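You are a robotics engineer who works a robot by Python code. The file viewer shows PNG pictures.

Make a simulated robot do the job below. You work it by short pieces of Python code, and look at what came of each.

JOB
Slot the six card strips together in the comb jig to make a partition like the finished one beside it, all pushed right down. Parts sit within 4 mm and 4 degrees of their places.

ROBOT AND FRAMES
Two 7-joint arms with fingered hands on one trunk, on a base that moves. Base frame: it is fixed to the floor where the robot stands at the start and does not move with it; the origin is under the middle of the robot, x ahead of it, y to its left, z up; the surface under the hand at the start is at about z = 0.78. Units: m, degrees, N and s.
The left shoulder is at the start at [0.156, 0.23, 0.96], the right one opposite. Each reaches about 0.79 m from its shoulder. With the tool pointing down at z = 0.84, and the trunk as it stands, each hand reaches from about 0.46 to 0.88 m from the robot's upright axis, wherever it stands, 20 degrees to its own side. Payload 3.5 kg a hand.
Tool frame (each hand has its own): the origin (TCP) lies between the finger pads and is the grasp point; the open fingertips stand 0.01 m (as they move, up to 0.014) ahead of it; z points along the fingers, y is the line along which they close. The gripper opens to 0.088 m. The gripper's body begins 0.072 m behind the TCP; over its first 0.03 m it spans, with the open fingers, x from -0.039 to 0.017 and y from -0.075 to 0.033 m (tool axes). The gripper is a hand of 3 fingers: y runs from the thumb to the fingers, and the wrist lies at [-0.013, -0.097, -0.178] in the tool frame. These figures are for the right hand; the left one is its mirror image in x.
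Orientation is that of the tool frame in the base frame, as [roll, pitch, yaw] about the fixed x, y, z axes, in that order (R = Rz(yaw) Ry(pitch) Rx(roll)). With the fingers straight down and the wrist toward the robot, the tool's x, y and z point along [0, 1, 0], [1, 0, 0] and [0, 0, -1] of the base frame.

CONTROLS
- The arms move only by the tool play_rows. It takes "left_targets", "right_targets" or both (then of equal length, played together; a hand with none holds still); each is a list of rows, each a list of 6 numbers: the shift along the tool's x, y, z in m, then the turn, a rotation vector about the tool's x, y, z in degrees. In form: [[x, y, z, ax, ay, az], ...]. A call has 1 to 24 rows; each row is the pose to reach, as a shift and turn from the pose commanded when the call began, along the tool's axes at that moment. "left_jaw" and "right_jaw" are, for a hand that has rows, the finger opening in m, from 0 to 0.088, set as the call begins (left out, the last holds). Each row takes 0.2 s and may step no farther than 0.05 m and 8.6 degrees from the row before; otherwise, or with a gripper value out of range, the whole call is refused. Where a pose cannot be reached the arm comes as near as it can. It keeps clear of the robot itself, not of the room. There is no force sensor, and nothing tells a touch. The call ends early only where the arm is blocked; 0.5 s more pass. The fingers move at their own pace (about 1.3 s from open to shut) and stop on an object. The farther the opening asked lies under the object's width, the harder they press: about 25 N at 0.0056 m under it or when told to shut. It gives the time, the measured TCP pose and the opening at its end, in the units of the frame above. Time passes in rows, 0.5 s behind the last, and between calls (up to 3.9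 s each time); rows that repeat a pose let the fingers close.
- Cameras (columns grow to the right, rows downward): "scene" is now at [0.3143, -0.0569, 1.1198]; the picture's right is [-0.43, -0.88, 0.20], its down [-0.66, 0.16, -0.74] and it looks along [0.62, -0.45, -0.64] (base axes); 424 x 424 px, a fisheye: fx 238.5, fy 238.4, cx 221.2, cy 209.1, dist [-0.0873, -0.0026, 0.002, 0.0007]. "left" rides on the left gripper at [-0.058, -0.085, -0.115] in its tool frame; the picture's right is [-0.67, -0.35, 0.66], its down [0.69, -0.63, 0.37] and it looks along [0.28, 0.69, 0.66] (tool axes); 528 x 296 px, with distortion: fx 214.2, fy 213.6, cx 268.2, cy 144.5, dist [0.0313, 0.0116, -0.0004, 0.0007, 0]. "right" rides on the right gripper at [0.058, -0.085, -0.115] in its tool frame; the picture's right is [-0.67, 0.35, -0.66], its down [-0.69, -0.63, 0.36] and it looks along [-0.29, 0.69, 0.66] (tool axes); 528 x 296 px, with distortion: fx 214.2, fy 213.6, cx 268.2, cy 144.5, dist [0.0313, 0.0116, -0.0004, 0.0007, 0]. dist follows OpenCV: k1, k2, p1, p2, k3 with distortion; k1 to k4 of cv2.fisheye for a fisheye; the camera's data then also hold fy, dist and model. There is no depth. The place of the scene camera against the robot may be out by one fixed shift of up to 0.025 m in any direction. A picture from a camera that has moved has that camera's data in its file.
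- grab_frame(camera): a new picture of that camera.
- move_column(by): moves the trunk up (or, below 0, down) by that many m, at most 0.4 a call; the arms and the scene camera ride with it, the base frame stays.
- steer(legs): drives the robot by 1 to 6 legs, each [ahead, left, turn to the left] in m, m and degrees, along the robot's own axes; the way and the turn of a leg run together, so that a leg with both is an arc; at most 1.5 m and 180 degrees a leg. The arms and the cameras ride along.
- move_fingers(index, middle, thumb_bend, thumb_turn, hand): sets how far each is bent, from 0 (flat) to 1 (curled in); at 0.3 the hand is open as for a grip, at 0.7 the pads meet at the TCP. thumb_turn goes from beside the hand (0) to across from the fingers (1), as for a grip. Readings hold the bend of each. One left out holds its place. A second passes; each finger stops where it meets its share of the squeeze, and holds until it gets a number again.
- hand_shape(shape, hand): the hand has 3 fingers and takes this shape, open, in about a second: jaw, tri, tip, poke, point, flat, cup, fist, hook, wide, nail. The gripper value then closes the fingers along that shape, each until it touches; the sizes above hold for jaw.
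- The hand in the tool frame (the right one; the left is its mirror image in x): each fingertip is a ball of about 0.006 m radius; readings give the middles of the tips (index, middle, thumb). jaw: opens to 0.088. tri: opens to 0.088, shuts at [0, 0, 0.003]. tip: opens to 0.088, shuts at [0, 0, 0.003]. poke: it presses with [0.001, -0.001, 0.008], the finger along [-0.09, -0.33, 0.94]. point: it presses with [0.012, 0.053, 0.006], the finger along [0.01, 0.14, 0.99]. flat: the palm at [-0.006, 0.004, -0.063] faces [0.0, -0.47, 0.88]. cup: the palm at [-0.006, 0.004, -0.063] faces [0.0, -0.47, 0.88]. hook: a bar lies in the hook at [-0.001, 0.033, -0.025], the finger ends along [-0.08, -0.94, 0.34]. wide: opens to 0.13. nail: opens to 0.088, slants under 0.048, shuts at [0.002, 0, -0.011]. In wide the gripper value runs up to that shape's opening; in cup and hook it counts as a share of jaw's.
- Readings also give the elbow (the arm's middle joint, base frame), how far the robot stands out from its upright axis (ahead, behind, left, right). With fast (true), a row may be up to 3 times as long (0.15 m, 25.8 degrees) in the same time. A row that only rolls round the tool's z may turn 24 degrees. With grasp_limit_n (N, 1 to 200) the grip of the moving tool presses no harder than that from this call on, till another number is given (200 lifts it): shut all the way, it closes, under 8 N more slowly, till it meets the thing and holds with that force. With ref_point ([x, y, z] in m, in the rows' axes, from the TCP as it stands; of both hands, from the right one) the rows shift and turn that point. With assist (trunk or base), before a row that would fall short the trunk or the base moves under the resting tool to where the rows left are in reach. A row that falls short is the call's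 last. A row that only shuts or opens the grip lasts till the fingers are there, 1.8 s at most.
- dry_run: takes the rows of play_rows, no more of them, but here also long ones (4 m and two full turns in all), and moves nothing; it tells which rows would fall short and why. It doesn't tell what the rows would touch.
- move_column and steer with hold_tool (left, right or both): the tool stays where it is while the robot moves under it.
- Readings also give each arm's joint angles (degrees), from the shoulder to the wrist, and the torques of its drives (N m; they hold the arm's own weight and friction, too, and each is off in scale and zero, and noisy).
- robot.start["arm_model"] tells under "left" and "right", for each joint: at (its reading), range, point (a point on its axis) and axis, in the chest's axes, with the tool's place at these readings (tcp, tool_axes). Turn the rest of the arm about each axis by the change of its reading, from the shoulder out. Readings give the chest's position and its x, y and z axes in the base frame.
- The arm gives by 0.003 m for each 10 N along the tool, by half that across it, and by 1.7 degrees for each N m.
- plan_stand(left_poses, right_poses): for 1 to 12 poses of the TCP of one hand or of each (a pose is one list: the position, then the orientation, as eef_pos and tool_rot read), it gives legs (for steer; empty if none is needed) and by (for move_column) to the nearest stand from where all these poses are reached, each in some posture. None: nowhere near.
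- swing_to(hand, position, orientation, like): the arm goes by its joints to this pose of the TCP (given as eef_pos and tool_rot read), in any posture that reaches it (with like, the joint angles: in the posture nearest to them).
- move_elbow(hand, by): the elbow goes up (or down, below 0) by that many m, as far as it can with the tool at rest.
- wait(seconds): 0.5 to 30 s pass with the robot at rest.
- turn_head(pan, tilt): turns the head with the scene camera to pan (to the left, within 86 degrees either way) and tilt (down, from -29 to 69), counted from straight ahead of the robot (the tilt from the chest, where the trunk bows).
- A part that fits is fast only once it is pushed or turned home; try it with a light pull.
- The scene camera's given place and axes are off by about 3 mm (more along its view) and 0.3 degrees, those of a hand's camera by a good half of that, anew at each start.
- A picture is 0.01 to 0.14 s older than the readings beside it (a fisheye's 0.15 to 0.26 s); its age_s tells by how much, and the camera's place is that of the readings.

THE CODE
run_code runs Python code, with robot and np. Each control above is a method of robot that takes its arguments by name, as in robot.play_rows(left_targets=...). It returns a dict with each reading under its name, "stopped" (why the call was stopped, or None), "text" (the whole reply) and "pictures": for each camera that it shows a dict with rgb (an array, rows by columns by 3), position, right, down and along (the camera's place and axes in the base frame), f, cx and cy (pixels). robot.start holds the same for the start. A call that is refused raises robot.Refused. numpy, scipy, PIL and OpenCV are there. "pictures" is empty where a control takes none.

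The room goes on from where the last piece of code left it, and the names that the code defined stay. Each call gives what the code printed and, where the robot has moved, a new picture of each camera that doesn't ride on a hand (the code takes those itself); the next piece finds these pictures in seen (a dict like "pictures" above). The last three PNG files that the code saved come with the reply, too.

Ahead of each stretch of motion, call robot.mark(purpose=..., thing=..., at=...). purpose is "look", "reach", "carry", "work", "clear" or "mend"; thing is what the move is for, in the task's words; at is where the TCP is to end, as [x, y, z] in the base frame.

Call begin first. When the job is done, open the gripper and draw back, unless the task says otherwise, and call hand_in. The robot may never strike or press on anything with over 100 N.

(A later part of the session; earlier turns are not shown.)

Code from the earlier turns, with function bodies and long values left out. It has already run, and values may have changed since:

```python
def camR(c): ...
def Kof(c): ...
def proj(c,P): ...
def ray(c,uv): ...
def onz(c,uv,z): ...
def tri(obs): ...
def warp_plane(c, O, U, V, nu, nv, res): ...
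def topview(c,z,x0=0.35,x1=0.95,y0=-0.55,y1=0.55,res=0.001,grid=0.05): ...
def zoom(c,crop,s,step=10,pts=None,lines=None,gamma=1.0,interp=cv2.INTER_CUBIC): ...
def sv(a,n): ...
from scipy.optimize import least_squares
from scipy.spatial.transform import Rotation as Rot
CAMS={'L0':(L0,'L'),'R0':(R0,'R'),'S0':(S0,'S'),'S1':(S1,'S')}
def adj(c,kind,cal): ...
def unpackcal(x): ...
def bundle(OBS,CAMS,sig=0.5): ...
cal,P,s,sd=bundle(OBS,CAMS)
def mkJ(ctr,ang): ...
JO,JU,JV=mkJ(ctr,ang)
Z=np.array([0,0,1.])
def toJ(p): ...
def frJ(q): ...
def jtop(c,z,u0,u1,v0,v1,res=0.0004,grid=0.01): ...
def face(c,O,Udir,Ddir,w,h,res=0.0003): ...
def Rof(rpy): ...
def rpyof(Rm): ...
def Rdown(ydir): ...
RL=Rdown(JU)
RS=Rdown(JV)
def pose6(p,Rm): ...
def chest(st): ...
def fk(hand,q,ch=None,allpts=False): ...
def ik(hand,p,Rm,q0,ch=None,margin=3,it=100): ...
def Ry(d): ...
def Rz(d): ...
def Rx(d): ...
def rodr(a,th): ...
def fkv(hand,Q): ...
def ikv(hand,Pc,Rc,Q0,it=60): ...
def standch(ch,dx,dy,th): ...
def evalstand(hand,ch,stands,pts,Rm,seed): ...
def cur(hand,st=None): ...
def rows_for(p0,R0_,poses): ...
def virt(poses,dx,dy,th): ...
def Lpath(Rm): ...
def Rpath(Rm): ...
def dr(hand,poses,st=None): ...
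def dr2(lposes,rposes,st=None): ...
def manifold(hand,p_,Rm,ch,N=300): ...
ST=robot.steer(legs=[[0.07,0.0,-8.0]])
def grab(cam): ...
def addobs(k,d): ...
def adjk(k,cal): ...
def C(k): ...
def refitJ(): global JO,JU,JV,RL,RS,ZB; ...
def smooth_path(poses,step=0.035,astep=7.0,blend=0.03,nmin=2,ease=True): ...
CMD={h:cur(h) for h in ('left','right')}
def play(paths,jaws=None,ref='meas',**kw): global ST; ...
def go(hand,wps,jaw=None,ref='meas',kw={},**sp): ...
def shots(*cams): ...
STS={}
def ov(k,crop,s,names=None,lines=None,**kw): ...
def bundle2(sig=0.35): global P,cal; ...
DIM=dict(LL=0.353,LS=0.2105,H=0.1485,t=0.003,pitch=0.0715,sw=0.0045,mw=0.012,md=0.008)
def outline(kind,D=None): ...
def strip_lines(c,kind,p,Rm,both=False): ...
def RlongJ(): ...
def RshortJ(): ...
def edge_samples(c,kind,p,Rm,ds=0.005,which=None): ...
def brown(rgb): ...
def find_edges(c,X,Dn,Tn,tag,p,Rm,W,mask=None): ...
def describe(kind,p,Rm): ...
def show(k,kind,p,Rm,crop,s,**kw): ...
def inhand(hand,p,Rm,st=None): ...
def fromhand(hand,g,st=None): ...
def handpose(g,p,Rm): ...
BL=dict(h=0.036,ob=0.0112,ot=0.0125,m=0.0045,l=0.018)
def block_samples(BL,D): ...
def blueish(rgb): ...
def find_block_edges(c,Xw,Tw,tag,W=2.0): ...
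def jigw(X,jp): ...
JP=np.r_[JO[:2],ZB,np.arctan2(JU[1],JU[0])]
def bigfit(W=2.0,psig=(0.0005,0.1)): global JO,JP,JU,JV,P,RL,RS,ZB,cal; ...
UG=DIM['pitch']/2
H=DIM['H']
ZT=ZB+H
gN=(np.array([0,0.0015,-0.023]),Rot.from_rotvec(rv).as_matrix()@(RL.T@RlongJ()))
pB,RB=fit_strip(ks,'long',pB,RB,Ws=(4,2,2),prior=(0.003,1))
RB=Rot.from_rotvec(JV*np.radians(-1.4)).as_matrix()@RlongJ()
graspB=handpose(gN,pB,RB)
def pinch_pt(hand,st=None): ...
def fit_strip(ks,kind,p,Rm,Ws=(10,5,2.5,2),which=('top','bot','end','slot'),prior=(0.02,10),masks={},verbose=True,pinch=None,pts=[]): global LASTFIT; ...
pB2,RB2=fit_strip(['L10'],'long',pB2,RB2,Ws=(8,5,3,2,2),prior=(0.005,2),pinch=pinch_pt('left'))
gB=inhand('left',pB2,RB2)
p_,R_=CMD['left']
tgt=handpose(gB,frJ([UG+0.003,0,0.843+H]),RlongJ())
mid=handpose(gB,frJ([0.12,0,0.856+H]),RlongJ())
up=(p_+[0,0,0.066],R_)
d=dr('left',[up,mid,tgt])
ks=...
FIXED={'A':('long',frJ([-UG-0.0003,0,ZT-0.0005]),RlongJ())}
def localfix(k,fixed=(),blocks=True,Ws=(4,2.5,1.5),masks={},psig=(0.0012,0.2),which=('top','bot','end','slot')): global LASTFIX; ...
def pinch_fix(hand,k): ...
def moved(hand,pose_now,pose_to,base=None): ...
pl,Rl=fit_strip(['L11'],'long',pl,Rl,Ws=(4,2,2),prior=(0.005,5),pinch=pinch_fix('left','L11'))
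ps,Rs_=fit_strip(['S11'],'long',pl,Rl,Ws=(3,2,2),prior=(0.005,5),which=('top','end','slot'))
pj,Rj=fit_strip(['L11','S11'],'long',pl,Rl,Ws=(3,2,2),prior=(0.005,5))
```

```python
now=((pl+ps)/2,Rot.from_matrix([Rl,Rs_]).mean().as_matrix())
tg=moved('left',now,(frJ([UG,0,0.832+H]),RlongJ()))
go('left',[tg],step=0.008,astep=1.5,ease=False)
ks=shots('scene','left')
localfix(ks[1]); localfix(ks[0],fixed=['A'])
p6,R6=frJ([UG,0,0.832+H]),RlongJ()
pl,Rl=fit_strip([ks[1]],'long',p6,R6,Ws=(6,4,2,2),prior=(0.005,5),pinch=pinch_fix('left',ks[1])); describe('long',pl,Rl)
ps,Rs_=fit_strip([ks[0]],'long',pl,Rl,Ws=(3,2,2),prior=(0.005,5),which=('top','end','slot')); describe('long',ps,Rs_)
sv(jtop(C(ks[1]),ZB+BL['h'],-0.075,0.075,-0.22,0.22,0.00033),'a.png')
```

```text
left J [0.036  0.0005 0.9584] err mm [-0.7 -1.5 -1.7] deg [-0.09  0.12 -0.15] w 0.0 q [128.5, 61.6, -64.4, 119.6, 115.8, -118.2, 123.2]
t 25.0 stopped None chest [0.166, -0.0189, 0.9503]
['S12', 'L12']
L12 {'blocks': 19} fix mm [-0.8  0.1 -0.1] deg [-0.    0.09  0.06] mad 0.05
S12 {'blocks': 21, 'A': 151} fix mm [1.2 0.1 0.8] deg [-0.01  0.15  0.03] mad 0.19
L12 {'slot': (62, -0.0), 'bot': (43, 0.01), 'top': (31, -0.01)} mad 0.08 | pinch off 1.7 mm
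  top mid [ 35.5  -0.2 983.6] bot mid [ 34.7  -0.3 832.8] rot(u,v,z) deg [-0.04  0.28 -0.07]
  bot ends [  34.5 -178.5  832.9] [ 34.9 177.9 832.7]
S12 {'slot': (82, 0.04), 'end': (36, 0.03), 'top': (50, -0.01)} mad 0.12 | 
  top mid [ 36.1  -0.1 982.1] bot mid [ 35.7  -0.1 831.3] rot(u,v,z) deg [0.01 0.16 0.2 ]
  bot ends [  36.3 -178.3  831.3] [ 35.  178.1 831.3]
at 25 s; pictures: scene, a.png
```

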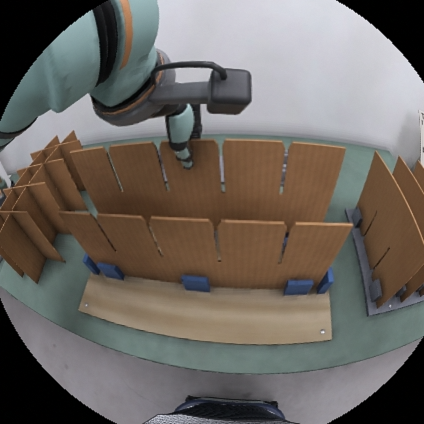

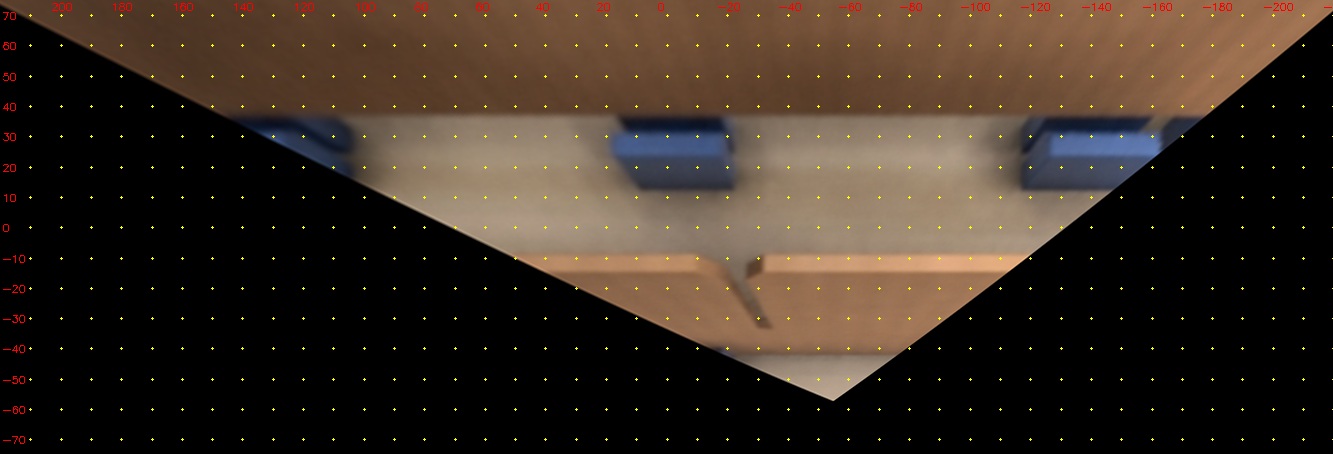

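```python
p_,R_=cur('left')
tq0=ST['left_joint torques']
go('left',[(p_+JU*0.0007+[0,0,-0.010],R_),(p_+JU*0.0007+[0,0,-0.0468],R_)],step=0.012,blend=0.004)
print(tq0,ST['left_joint torques'])
ks=shots('scene','left')
localfix(ks[1]); localfix(ks[0],fixed=['A'])
p6,R6=frJ([UG,0,ZT]),RlongJ()
pl,Rl=fit_strip([ks[1]],'long',p6,R6,Ws=(6,4,2,2),prior=(0.005,5),pinch=pinch_fix('left',ks[1])); describe('long',pl,Rl)
ps,Rs_=fit_strip([ks[0]],'long',pl,Rl,Ws=(3,2,2),prior=(0.003,2),which=('top','end','slot')); describe('long',ps,Rs_)
sv(show(ks[1],'long',p6,R6,(120,0,528,296),3.4),'a.png'); sv(show(ks[0],'long',p6,R6,(20,100,400,350),3.6),'b.png')
```

```text
left J [0.0357 0.0014 0.9124] err mm [-1.   1.   0.8] deg [-0.01 -0.2  -0.1 ] w 0.0 q [122.9, 61.4, -66.2, 124.3, 108.1, -115.3, 125.4]
t 26.7 stopped None chest [0.1659, -0.0186, 0.9501]
[10.91, 3.16, 5.07, -2.27, -0.24, -0.1, 0.13] [9.82, 1.98, 4.88, -1.55, -0.12, 0.49, 0.23]
['S13', 'L13']
L13 {'blocks': 10} fix mm [-1.2 -0.1 -0.3] deg [-0.03  0.07  0.08] mad 0.05
S13 {'blocks': 20, 'A': 142} fix mm [ 2.4  3.4 -0.2] deg [-0.24  0.2  -0.06] mad 0.17
L13 {'slot': (53, 0.02), 'bot': (36, 0.01), 'top': (28, -0.02)} mad 0.09 | pinch off 3.3 mm
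  top mid [ 37.8  -4.  940. ] bot mid [ 35.1  -2.8 789.2] rot(u,v,z) deg [0.45 1.05 0.04]
  bot ends [  35.2 -181.   787.8] [ 34.9 175.4 790.6]
S13 {'slot': (63, 0.05), 'end': (27, 0.02), 'top': (28, 0.01)} mad 0.14 | 
  top mid [ 39.8   0.1 935.6] bot mid [ 36.6  -0.7 784.9] rot(u,v,z) deg [-0.27  1.21 -0.05]
  bot ends [  36.5 -178.9  785.7] [ 36.8 177.6 784. ]
at 27 s; pictures: scene, a.png, b.png
```

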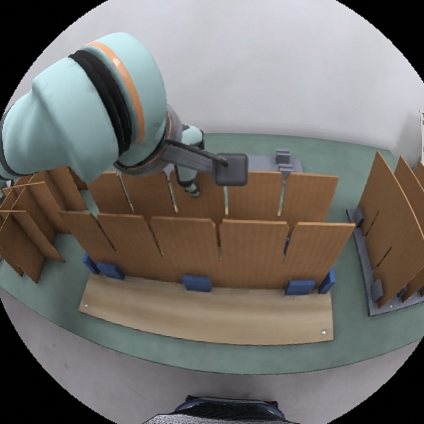

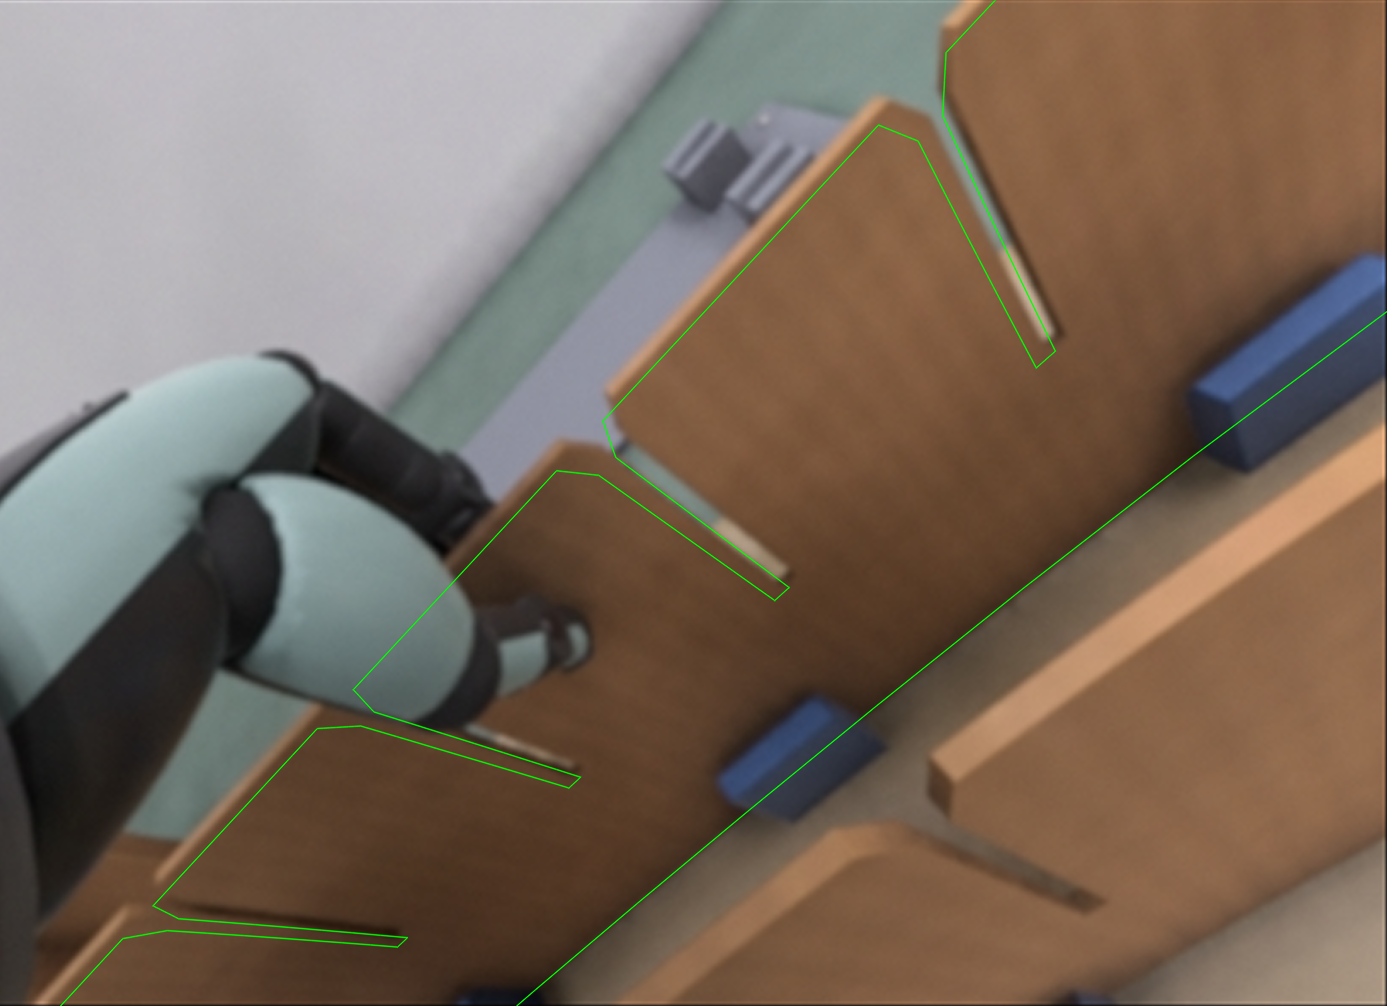

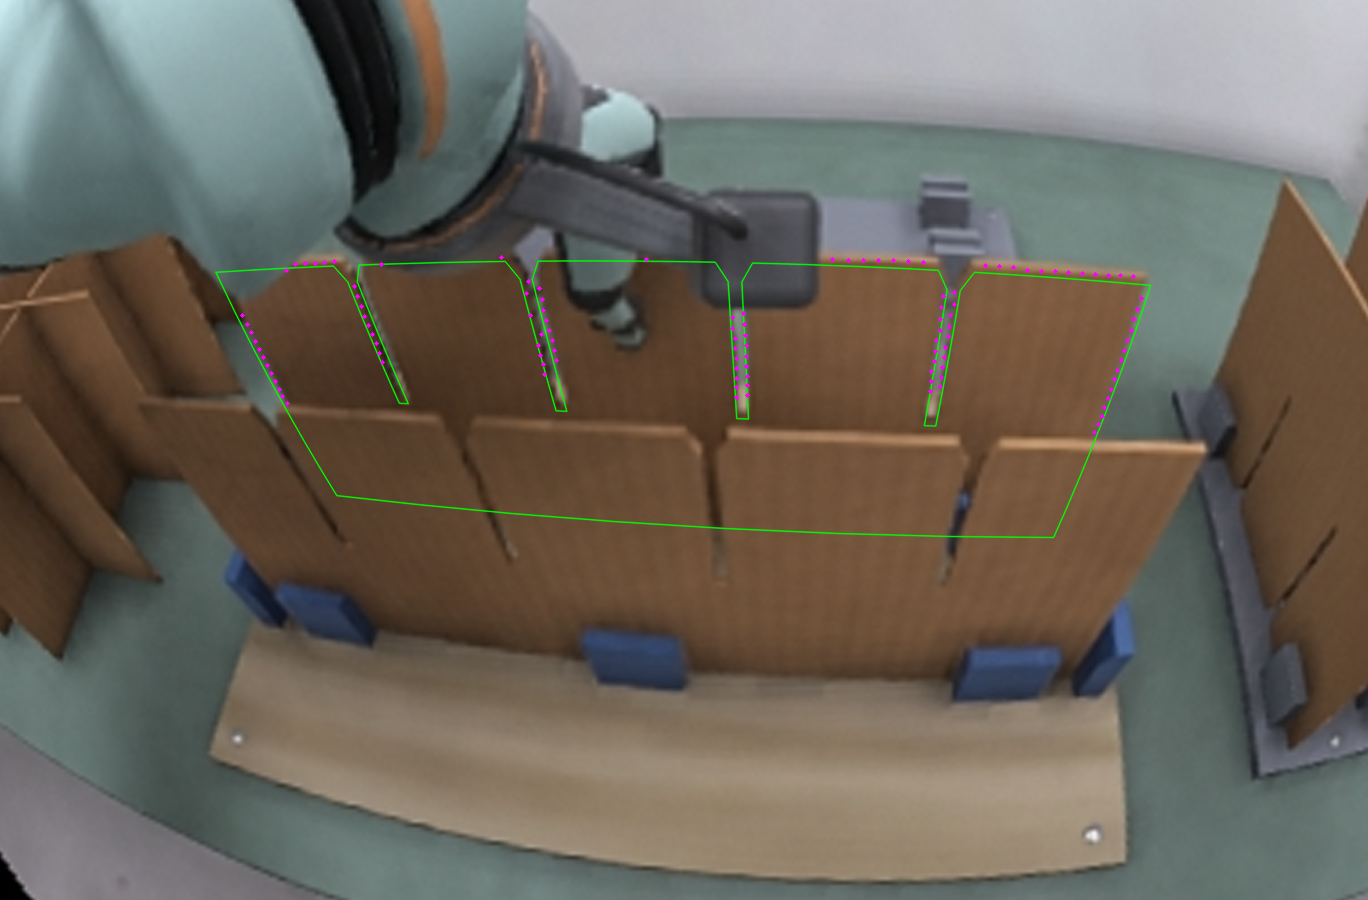

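```python
for k in ('S9','S11','S12','S13'):
    c=CAMS[k][0]; print(k,c['position'],c['along'],c['right'],STS[k]['head pan, tilt'],STS[k]['robot x, y, heading'],STS[k]['left_fingertips'])
ks=shots('scene','left','right')
c=CAMS[ks[0]][0]; print(c['position'],c['along'],c['right'])
localfix(ks[0],fixed=['A']); localfix(ks[1])
a=zoom(CAMS['S12'][0],(250,130,424,350),4); b=zoom(CAMS[ks[0]][0],(250,130,424,350),4)
sv(np.hstack([a,b]),'a.png')
sv(zoom(C(ks[2]),(0,0,528,296),2.6),'b.png')
sv(np.vstack([jtop(C(k),ZB+BL['h'],-0.075,0.075,-0.22,0.22,0.00033) for k in ('L12',ks[1])]+[jtop(C(ks[1]),ZT,-0.075,0.075,-0.22,0.22,0.00033)]),'c.png')
```

```text
S9 [ 0.3931 -0.0347  1.1045] [ 0.685   0.0345 -0.7277] [-0.013  -0.9981 -0.0595] [7.9, 21.9] [0.0669, -0.0054, -8.0] [[-0.0053, 0.0213, 0.0029], [0.0086, 0.0211, 0.0038], [0.0004, -0.0213, 0.0017]]
S11 [ 0.3883 -0.0338  1.1127] [ 0.6924  0.0333 -0.7208] [-0.0124 -0.9982 -0.058 ] [7.9, 21.9] [0.0669, -0.0054, -8.0] [[-0.004, 0.0037, 0.0031], [0.0094, 0.0022, 0.0025], [-0.0004, -0.0062, 0.0013]]
S12 [ 0.3883 -0.0337  1.1127] [ 0.6924  0.0332 -0.7207] [-0.0124 -0.9982 -0.058 ] [7.9, 21.9] [0.0669, -0.0054, -8.0] [[-0.004, 0.0037, 0.0031], [0.0094, 0.0022, 0.0025], [-0.0004, -0.0062, 0.0013]]
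S13 [ 0.3882 -0.0333  1.1126] [ 0.6924  0.0335 -0.7207] [-0.0119 -0.9983 -0.0579] [7.9, 21.9] [0.067, -0.0051, -8.0] [[-0.004, 0.0037, 0.0031], [0.0089, 0.0042, 0.0033], [-0.0011, -0.0053, 0.0015]]
['S14', 'L14', 'R14']
[ 0.3882 -0.0333  1.1126] [ 0.6924  0.0335 -0.7207] [-0.0119 -0.9983 -0.0579]
S14 {'blocks': 20, 'A': 141} fix mm [ 2.3  3.3 -0.2] deg [-0.23  0.19 -0.05] mad 0.15
L14 {'blocks': 11} fix mm [-1.1 -0.1 -0.3] deg [-0.03  0.08  0.07] mad 0.05
at 27 s; pictures: a.png, b.png, c.png
```

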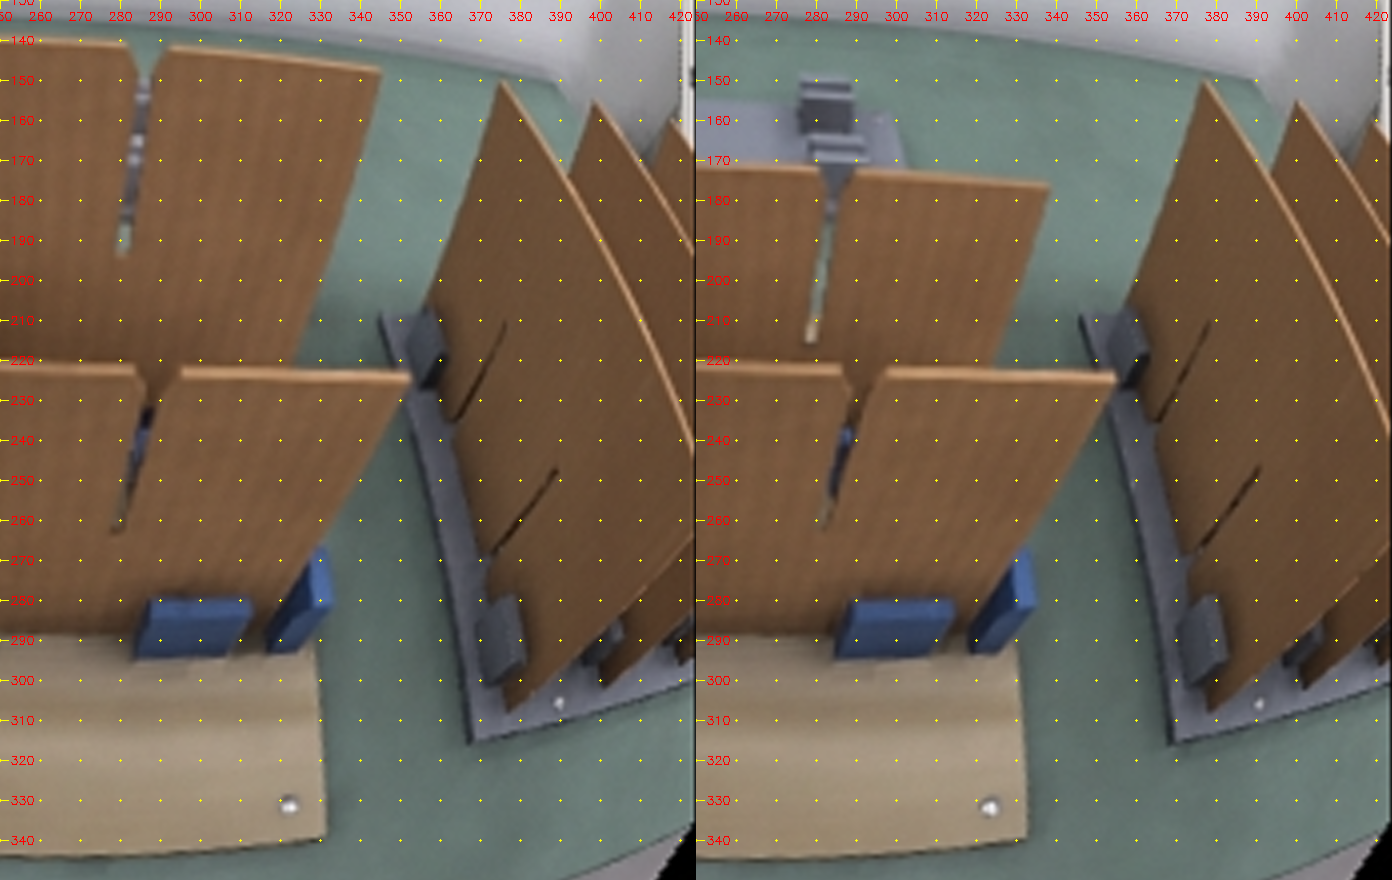

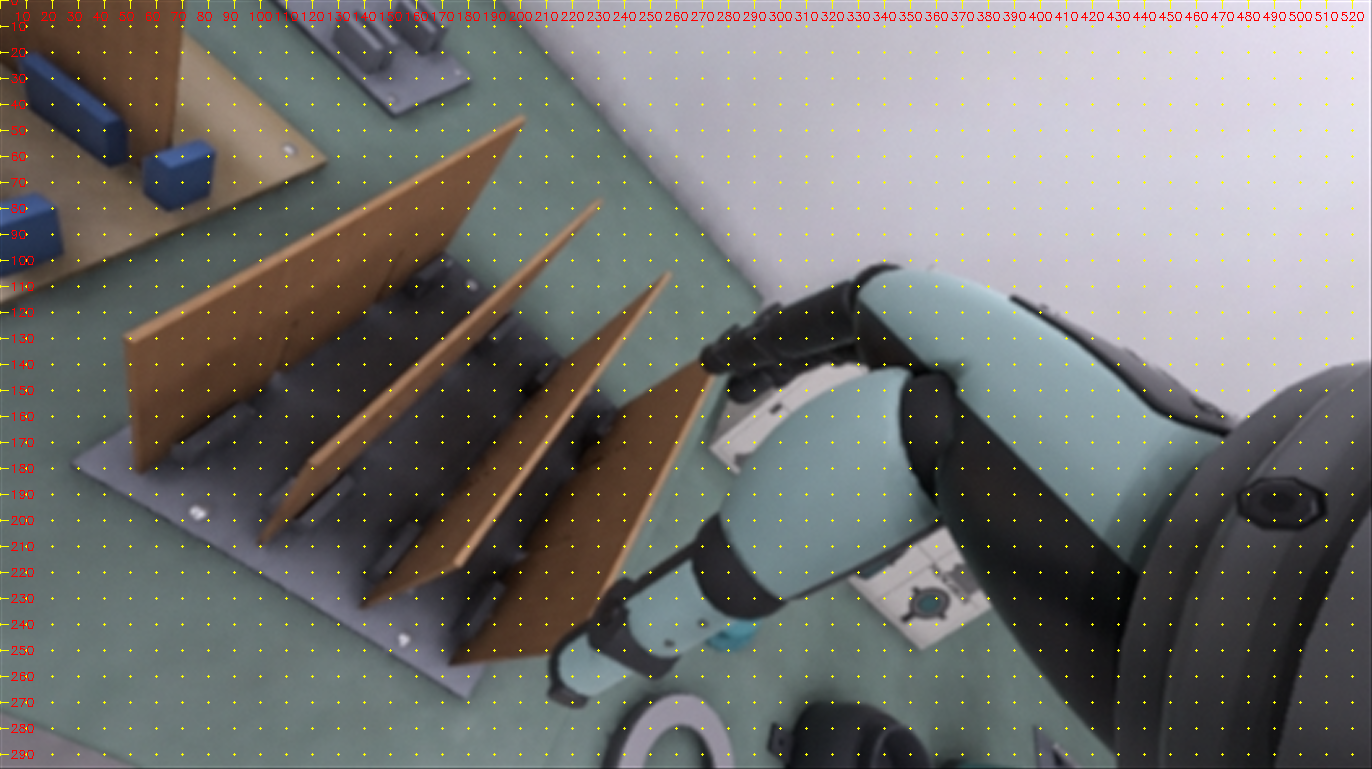

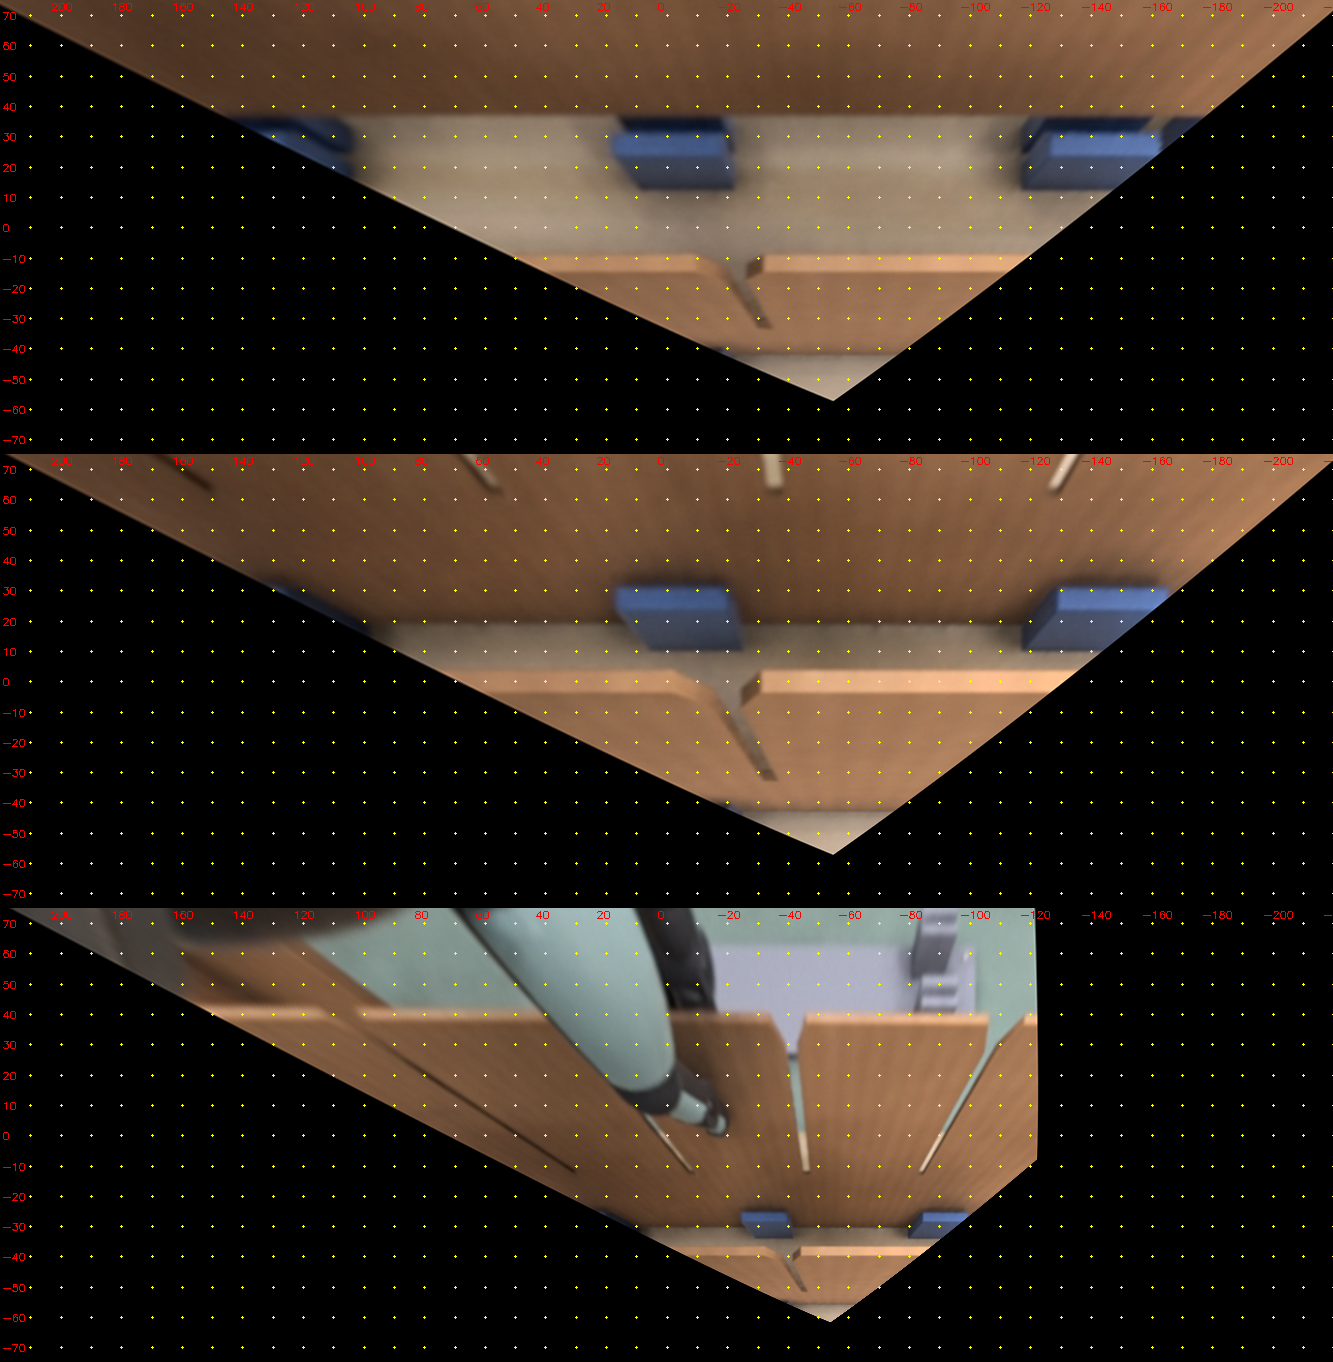

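```python
def camof(hand,p,Rm):
    k='L12' if hand=='left' else 'R2'; c=dict(C(k)); st=STS.get(k)
    tp,tR=cur(hand,st) if st else (np.array([0.4536,-0.4093,1.0466]),Rof([-180,0,82.1]))
    D=Rm@tR.T; c['position']=p+D@(c['position']-tp)
    for a in ('right','down','along'): c[a]=D@c[a]
    return c
X=frJ([[u,v,z] for z in (0.938,1.09) for v in (0.108,-0.108) for u in (-0.1,0.1)])
for pk,yaw in (([-0.05,0.36,1.04],-50),([-0.02,0.36,1.02],-65),([0.0,0.36,1.02],-75),([-0.05,0.33,1.02],-55)):
    Rm=Rz(yaw)@RL; c=camof('left',frJ(pk),Rm)
    print(pk,yaw,toJ(c['position']),np.round(proj(c,X)).tolist(),dr('left',[(cur('left')[0]+[0,0,0.07],cur('left')[1]),(frJ(pk),Rm)])[:80])
rvR=np.radians([4.8,0,1.75])
def gshort(tilt,off=0.0,depth=0.023):
    base=RS@Ry(tilt)
    gR=Rot.from_rotvec(rvR).as_matrix()@(base.T@RshortJ())
    return (gR@np.array([-off,0,depth])+[0,-0.0005,0],gR)
VC=[-0.2862,-0.346,-0.406,-0.4665]; VS=np.array([1.5,0.5,-0.5,-1.5])*DIM['pitch']
parkL=(frJ([-0.02,0.36,1.02]),Rz(-65)@RL)
for tilt in (-25,-30,-35,-40):
    g=gshort(tilt,0.003); out=[]
    for order in ((0,1),(2,3),(0,3)):
        pth=[]
        for i in order:
            Rr=Rot.from_rotvec(-JU*np.radians(1.9)).as_matrix()@RshortJ()
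            pth+=[handpose(g,frJ([0.02,VC[i],z]),Rr) for z in (0.99,ZT,1.0)]+[handpose(g,frJ([0.01,-0.27,1.11]),RshortJ())]+[handpose(g,frJ([0,VS[i],z]),RshortJ()) for z in (1.105,ZT,1.0)]
        out.append(dr2([parkL]*len(pth),pth)[:110])
    print(tilt,out)
```

```text
[-0.05, 0.36, 1.04] -50 [-0.1502  0.3889  1.1582] [[390.0, 6.0], [271.0, 65.0], [391.0, -99.0], [286.0, -14.0], [340.0, -162.0], [201.0, -2.0], [361.0, -299.0], [233.0, -94.0]] row 2 (row 2: joint 5 at its end (1 is at the shoulder); short by 0.018 m and 2.
[-0.02, 0.36, 1.02] -65 [-0.1093  0.4138  1.1382] [[353.0, 4.0], [248.0, 82.0], [327.0, -63.0], [249.0, 16.0], [286.0, -150.0], [169.0, 19.0], [274.0, -196.0], [190.0, -50.0]] row 2 (row 2: joint 1, 5 at its end (1 is at the shoulder); short by 0.043 m and
[0.0, 0.36, 1.02] -75 [-0.0786  0.4285  1.1382] [[334.0, 12.0], [239.0, 96.0], [297.0, -35.0], [232.0, 38.0], [263.0, -119.0], [158.0, 39.0], [241.0, -137.0], [172.0, -18.0]] row 2 (row 2: joint 5 at its end (1 is at the shoulder); short by 0.067 m and 13
[-0.05, 0.33, 1.02] -55 [-0.1473  0.3675  1.1382] [[367.0, 18.0], [252.0, 82.0], [359.0, -79.0], [265.0, 3.0], [299.0, -148.0], [172.0, 17.0], [311.0, -256.0], [205.0, -72.0]] row 2 (row 2: joint 1, 5 at its end (1 is at the shoulder); short by 0.008 m and
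-25 ['row 1, 2, 3, 4, 5, 6, 7, 8, 9, 10, 11, 12, 13, 14 (row 1: joint 1, 5 at its end (1 is at the shoulde | R OK', 'row 1, 2, 3, 4, 5, 6, 7, 8, 9, 10, 11, 12, 13, 14 (row 1: joint 1, 5 at its end (1 is at the shoulde | R OK', 'row 1, 2, 3, 4, 5, 6, 7, 8, 9, 10, 11, 12, 13, 14 (row 1: joint 1, 5 at its end (1 is at the shoulde | R OK']
-30 ['row 1, 2, 3, 4, 5, 6, 7, 8, 9, 10, 11, 12, 13, 14 (row 1: joint 1, 5 at its end (1 is at the shoulde | R OK', 'row 1, 2, 3, 4, 5, 6, 7, 8, 9, 10, 11, 12, 13, 14 (row 1: joint 1, 5 at its end (1 is at the shoulde | R OK', 'row 1, 2, 3, 4, 5, 6, 7, 8, 9, 10, 11, 12, 13, 14 (row 1: joint 1, 5 at its end (1 is at the shoulde | R OK']
-35 ['row 1, 2, 3, 4, 5, 6, 7, 8, 9, 10, 11, 12, 13, 14 (row 1: joint 1, 5 at its end (1 is at the shoulde | R OK', 'row 1, 2, 3, 4, 5, 6, 7, 8, 9, 10, 11, 12, 13, 14 (row 1: joint 1, 5 at its end (1 is at the shoulde | R OK', 'row 1, 2, 3, 4, 5, 6, 7, 8, 9, 10, 11, 12, 13, 14 (row 1: joint 1, 5 at its end (1 is at the shoulde | R OK']
-40 ['row 1, 2, 3, 4, 5, 6, 7, 8, 9, 10, 11, 12, 13, 14 (row 1: joint 1, 5 at its end (1 is at the shoulde | R OK', 'row 1, 2, 3, 4, 5, 6, 7, 8, 9, 10, 11, 12, 13, 14 (row 1: joint 1, 5 at its end (1 is at the shoulde | R OK', 'row 1, 2, 3, 4, 5, 6, 7, 8, 9, 10, 11, 12, 13, 14 (row 1: joint 1, 5 at its end (1 is at the shoulde | R OK']
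at 27 s; pictures: scene
```

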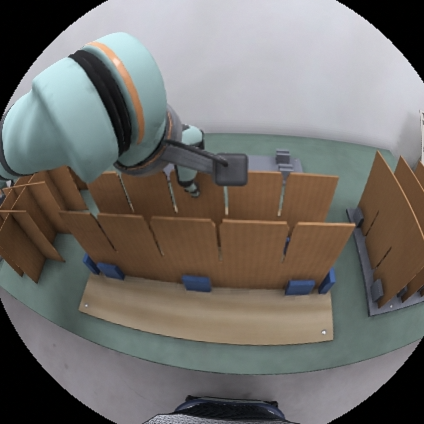

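```python
def Rlean(deg): return Rot.from_rotvec(-JU*np.radians(deg)).as_matrix()@RshortJ()
gS=gshort(-27,0.003,0.021)
SH={}
for i in range(4):
    p0=frJ([0.020,VC[i],ZT]); SH[i]=fit_strip(['R2','R0'],'short',p0,Rlean(1.9),Ws=(3,2,2),prior=(0.002,1),which=('top','end')); describe('short',*SH[i])
g1=handpose(gS,*SH[0]); hov1=(g1[0]+[0,0,0.055],g1[1])
pL,RLc=cur('left'); parkL=(frJ([-0.03,0.37,1.04]),RL)
lpth=smooth_path([(pL,RLc),(pL+[0,0,0.075],RLc),parkL],step=0.036,blend=0.03)
rpth=smooth_path([cur('right'),(frJ([-0.01,-0.33,1.02]),Rot.from_matrix([cur('right')[1],g1[1],g1[1]]).mean().as_matrix()),hov1],step=0.036,astep=7.5)
print(len(lpth),len(rpth)); n=max(len(lpth),len(rpth))
d=dr2(lpth+[lpth[-1]]*(n-len(lpth)),rpth+[rpth[-1]]*(n-len(rpth))); print(d)
if d=='L OK | R OK':
    robot.mark(purpose='clear',thing='second long card strip',at=[float(x) for x in parkL[0]])
    play({'left':[cur('left')]},{'left':0.03})
    robot.mark(purpose='reach',thing='first short card strip',at=[float(x) for x in g1[0]])
    play({'left':lpth,'right':rpth},{'right':0.03})
    ks=shots('scene','right','left')
    sv(show(ks[1],'short',*SH[0],(0,0,420,296),3.3),'a.png'); sv(zoom(C(ks[0]),(30,60,424,350),3.5,step=0),'b.png'); sv(zoom(C(ks[2]),(0,0,528,296),2,step=0),'c.png')
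```

```text
R2 {'end': (57, 0.02), 'top': (41, 0.06)} mad 0.08 | R0 {'end': (47, 0.14), 'top': (36, 0.05)} mad 0.08 | 
  top mid [  19.6 -285.2  936.8] bot mid [  20.1 -289.6  786. ] rot(u,v,z) deg [-1.68 -0.19  0.13]
  bot ends [ -86.2 -289.8  785.7] [ 126.3 -289.3  786.4]
R2 {'end': (38, 0.18), 'top': (18, 0.02)} mad 0.1 | R0 {'end': (43, 0.18), 'top': (30, -0.0)} mad 0.08 | 
  top mid [  19.1 -345.6  938.4] bot mid [  20.1 -350.2  787.7] rot(u,v,z) deg [-1.76 -0.36  0.07]
  bot ends [ -86.2 -350.3  787. ] [ 126.3 -350.   788.4]
R2 {'end': (46, 0.01), 'top': (23, 1.49)} mad 0.11 | R0 {'end': (39, 0.08), 'top': (17, 0.04)} mad 0.12 | 
  top mid [  19.3 -406.4  927. ] bot mid [  20.1 -410.9  776.3] rot(u,v,z) deg [-1.72 -0.31 -0.12]
  bot ends [ -86.1 -410.7  775.8] [ 126.4 -411.1  776.9]
R2 {'end': (45, 0.04), 'top': (33, 0.02)} mad 0.05 | R0 {'end': (22, -0.01), 'top': (4, -1.58)} mad 0.09 | 
  top mid [  20.8 -467.4  926.6] bot mid [  21.  -472.2  775.9] rot(u,v,z) deg [-1.83 -0.07  0.06]
  bot ends [ -85.3 -472.3  775.8] [ 127.2 -472.1  776. ]
14 15
L OK | R OK
left J [ 0.0372 -0.0005  0.9126] err mm [ 1.5 -1.9  0.2] deg [0.01 0.1  0.  ] w 0.0311 q [122.8, 61.3, -66.3, 124.3, 108.1, -115.3, 125.5]
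t 28.3 stopped None chest [0.166, -0.0189, 0.9503]
left J [-0.0314  0.3727  1.0374] err mm [-1.4  2.7 -2.6] deg [-0.4 -0.2 -0.2] w 0.0311 q [114.2, 121.8, -50.6, 104.7, 141.2, -107.5, 53.5]
right J [ 0.022  -0.2843  0.9719] err mm [-0.6  1.   1.1] deg [-0.01 -0.12 -0.37] w 0.0299 q [-1.5, 123.7, 47.5, 106.1, 163.6, -63.9, -54.1]
t 31.9 stopped None chest [0.1666, -0.0175, 0.9467]
['S15', 'R15', 'L15']
at 32 s; pictures: scene, a.png, b.png, c.png
```

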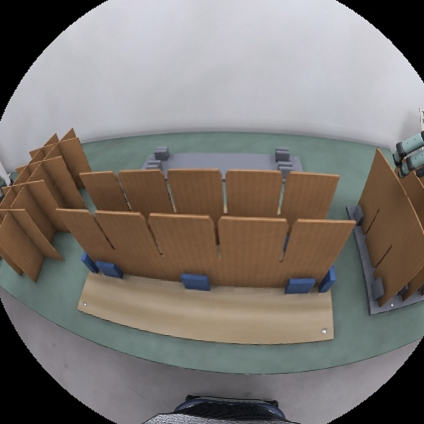

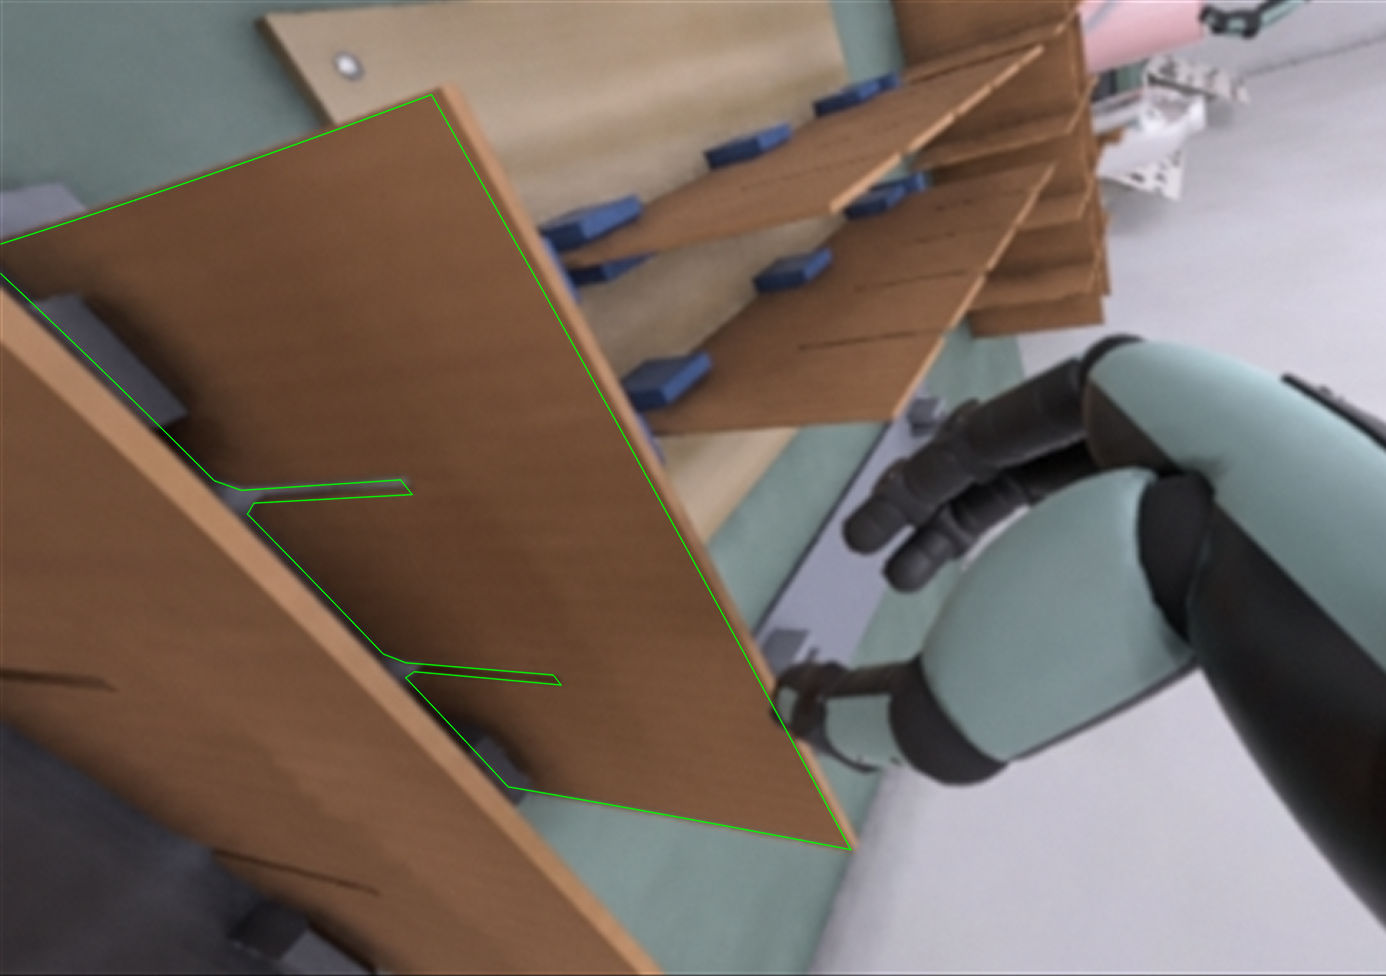

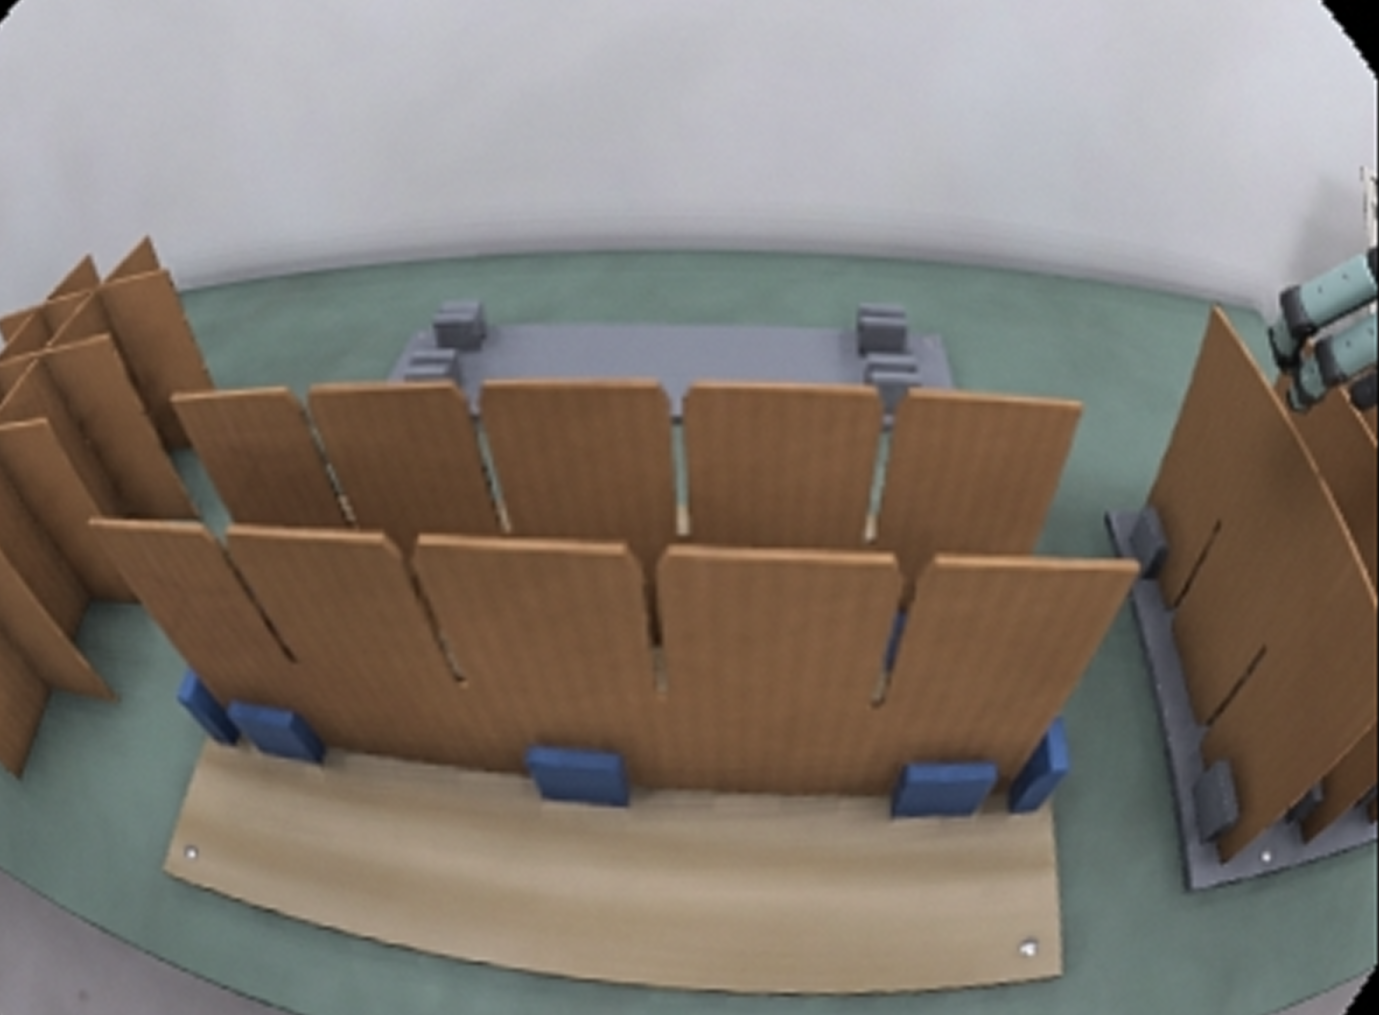

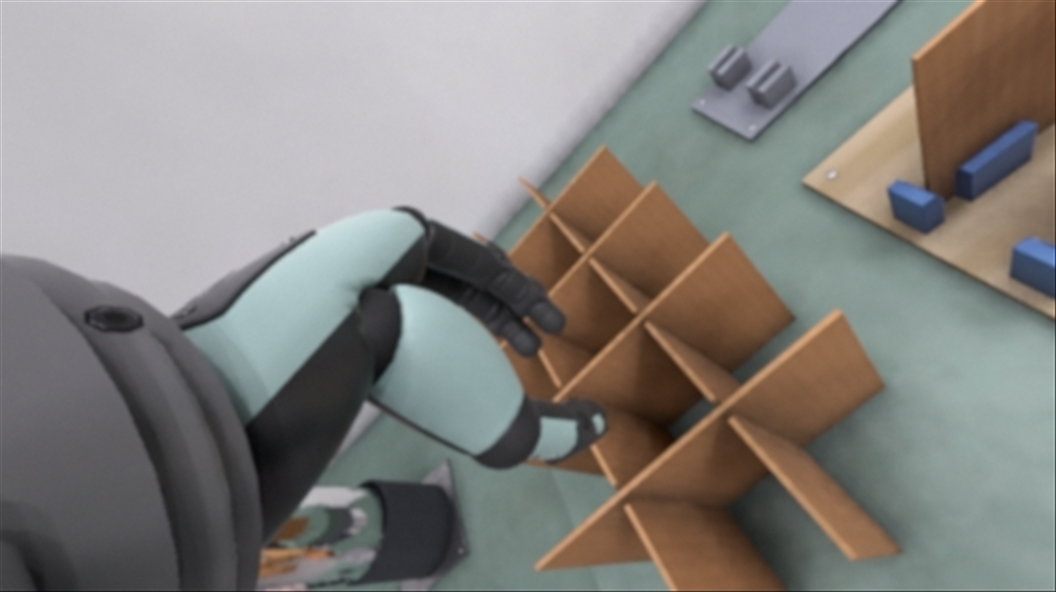

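```python
localfix('S15',fixed=['A'],psig=(0.003,0.2))
for n,u in (('A',-UG),('B',UG)):
    pp,RR=fit_strip(['S15'],'long',frJ([u,0,ZT-0.0005]),RlongJ(),Ws=(4,2,2),prior=(0.001,1),which=('top','end','slot') if n=='B' else ('top','end','slot','bot')); describe('long',pp,RR)
c1=fit_strip(['R15'],'short',*SH[0],Ws=(4,2,2),prior=(0.002,1)); describe('short',*c1)
a=zoom(C('R15'),(140,0,360,160),6,step=0,lines=strip_lines(C('R15'),'long',frJ([-UG,0,ZT]),RlongJ())+strip_lines(C('R15'),'long',frJ([UG,0,ZT]),RlongJ()))
sv(a,'a.png')
a=zoom(C('S15'),(40,150,380,310),4,step=0,lines=strip_lines(C('S15'),'long',frJ([-UG,0,ZT]),RlongJ())+strip_lines(C('S15'),'long',frJ([UG,0,ZT]),RlongJ()))
sv(a,'b.png')
sv(show('R15','short',*c1,(0,0,420,296),3.3),'c.png')
```

```text
S15 {'blocks': 24, 'A': 149} fix mm [0.9 1.4 0.7] deg [-0.16  0.12 -0.1 ] mad 0.16
S15 {'slot': (15, -0.0), 'bot': (39, 0.02), 'end': (39, 0.0), 'top': (55, 0.02)} mad 0.13 | 
  top mid [-36.2  -0.1 938.2] bot mid [-36.5   0.1 787.5] rot(u,v,z) deg [0.05 0.09 0.03]
  bot ends [ -36.4 -178.2  787.3] [-36.5 178.3 787.6]
S15 {'slot': (64, 0.02), 'end': (27, 0.06), 'top': (57, 0.01)} mad 0.15 | 
  top mid [ 36.    0.2 935.6] bot mid [ 36.4  -0.4 784.8] rot(u,v,z) deg [-0.21 -0.16 -0.02]
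  bot ends [  36.4 -178.6  785.5] [ 36.5 177.9 784.1]
R15 {'slot': (24, 0.2), 'end': (53, 0.0), 'top': (35, -0.02)} mad 0.07 | 
  top mid [  19.1 -284.9  938.2] bot mid [  19.3 -289.6  787.5] rot(u,v,z) deg [-1.76 -0.1  -0.19]
  bot ends [ -86.9 -289.2  787.3] [ 125.6 -289.9  787.7]
at 32 s; pictures: a.png, b.png, c.png
```

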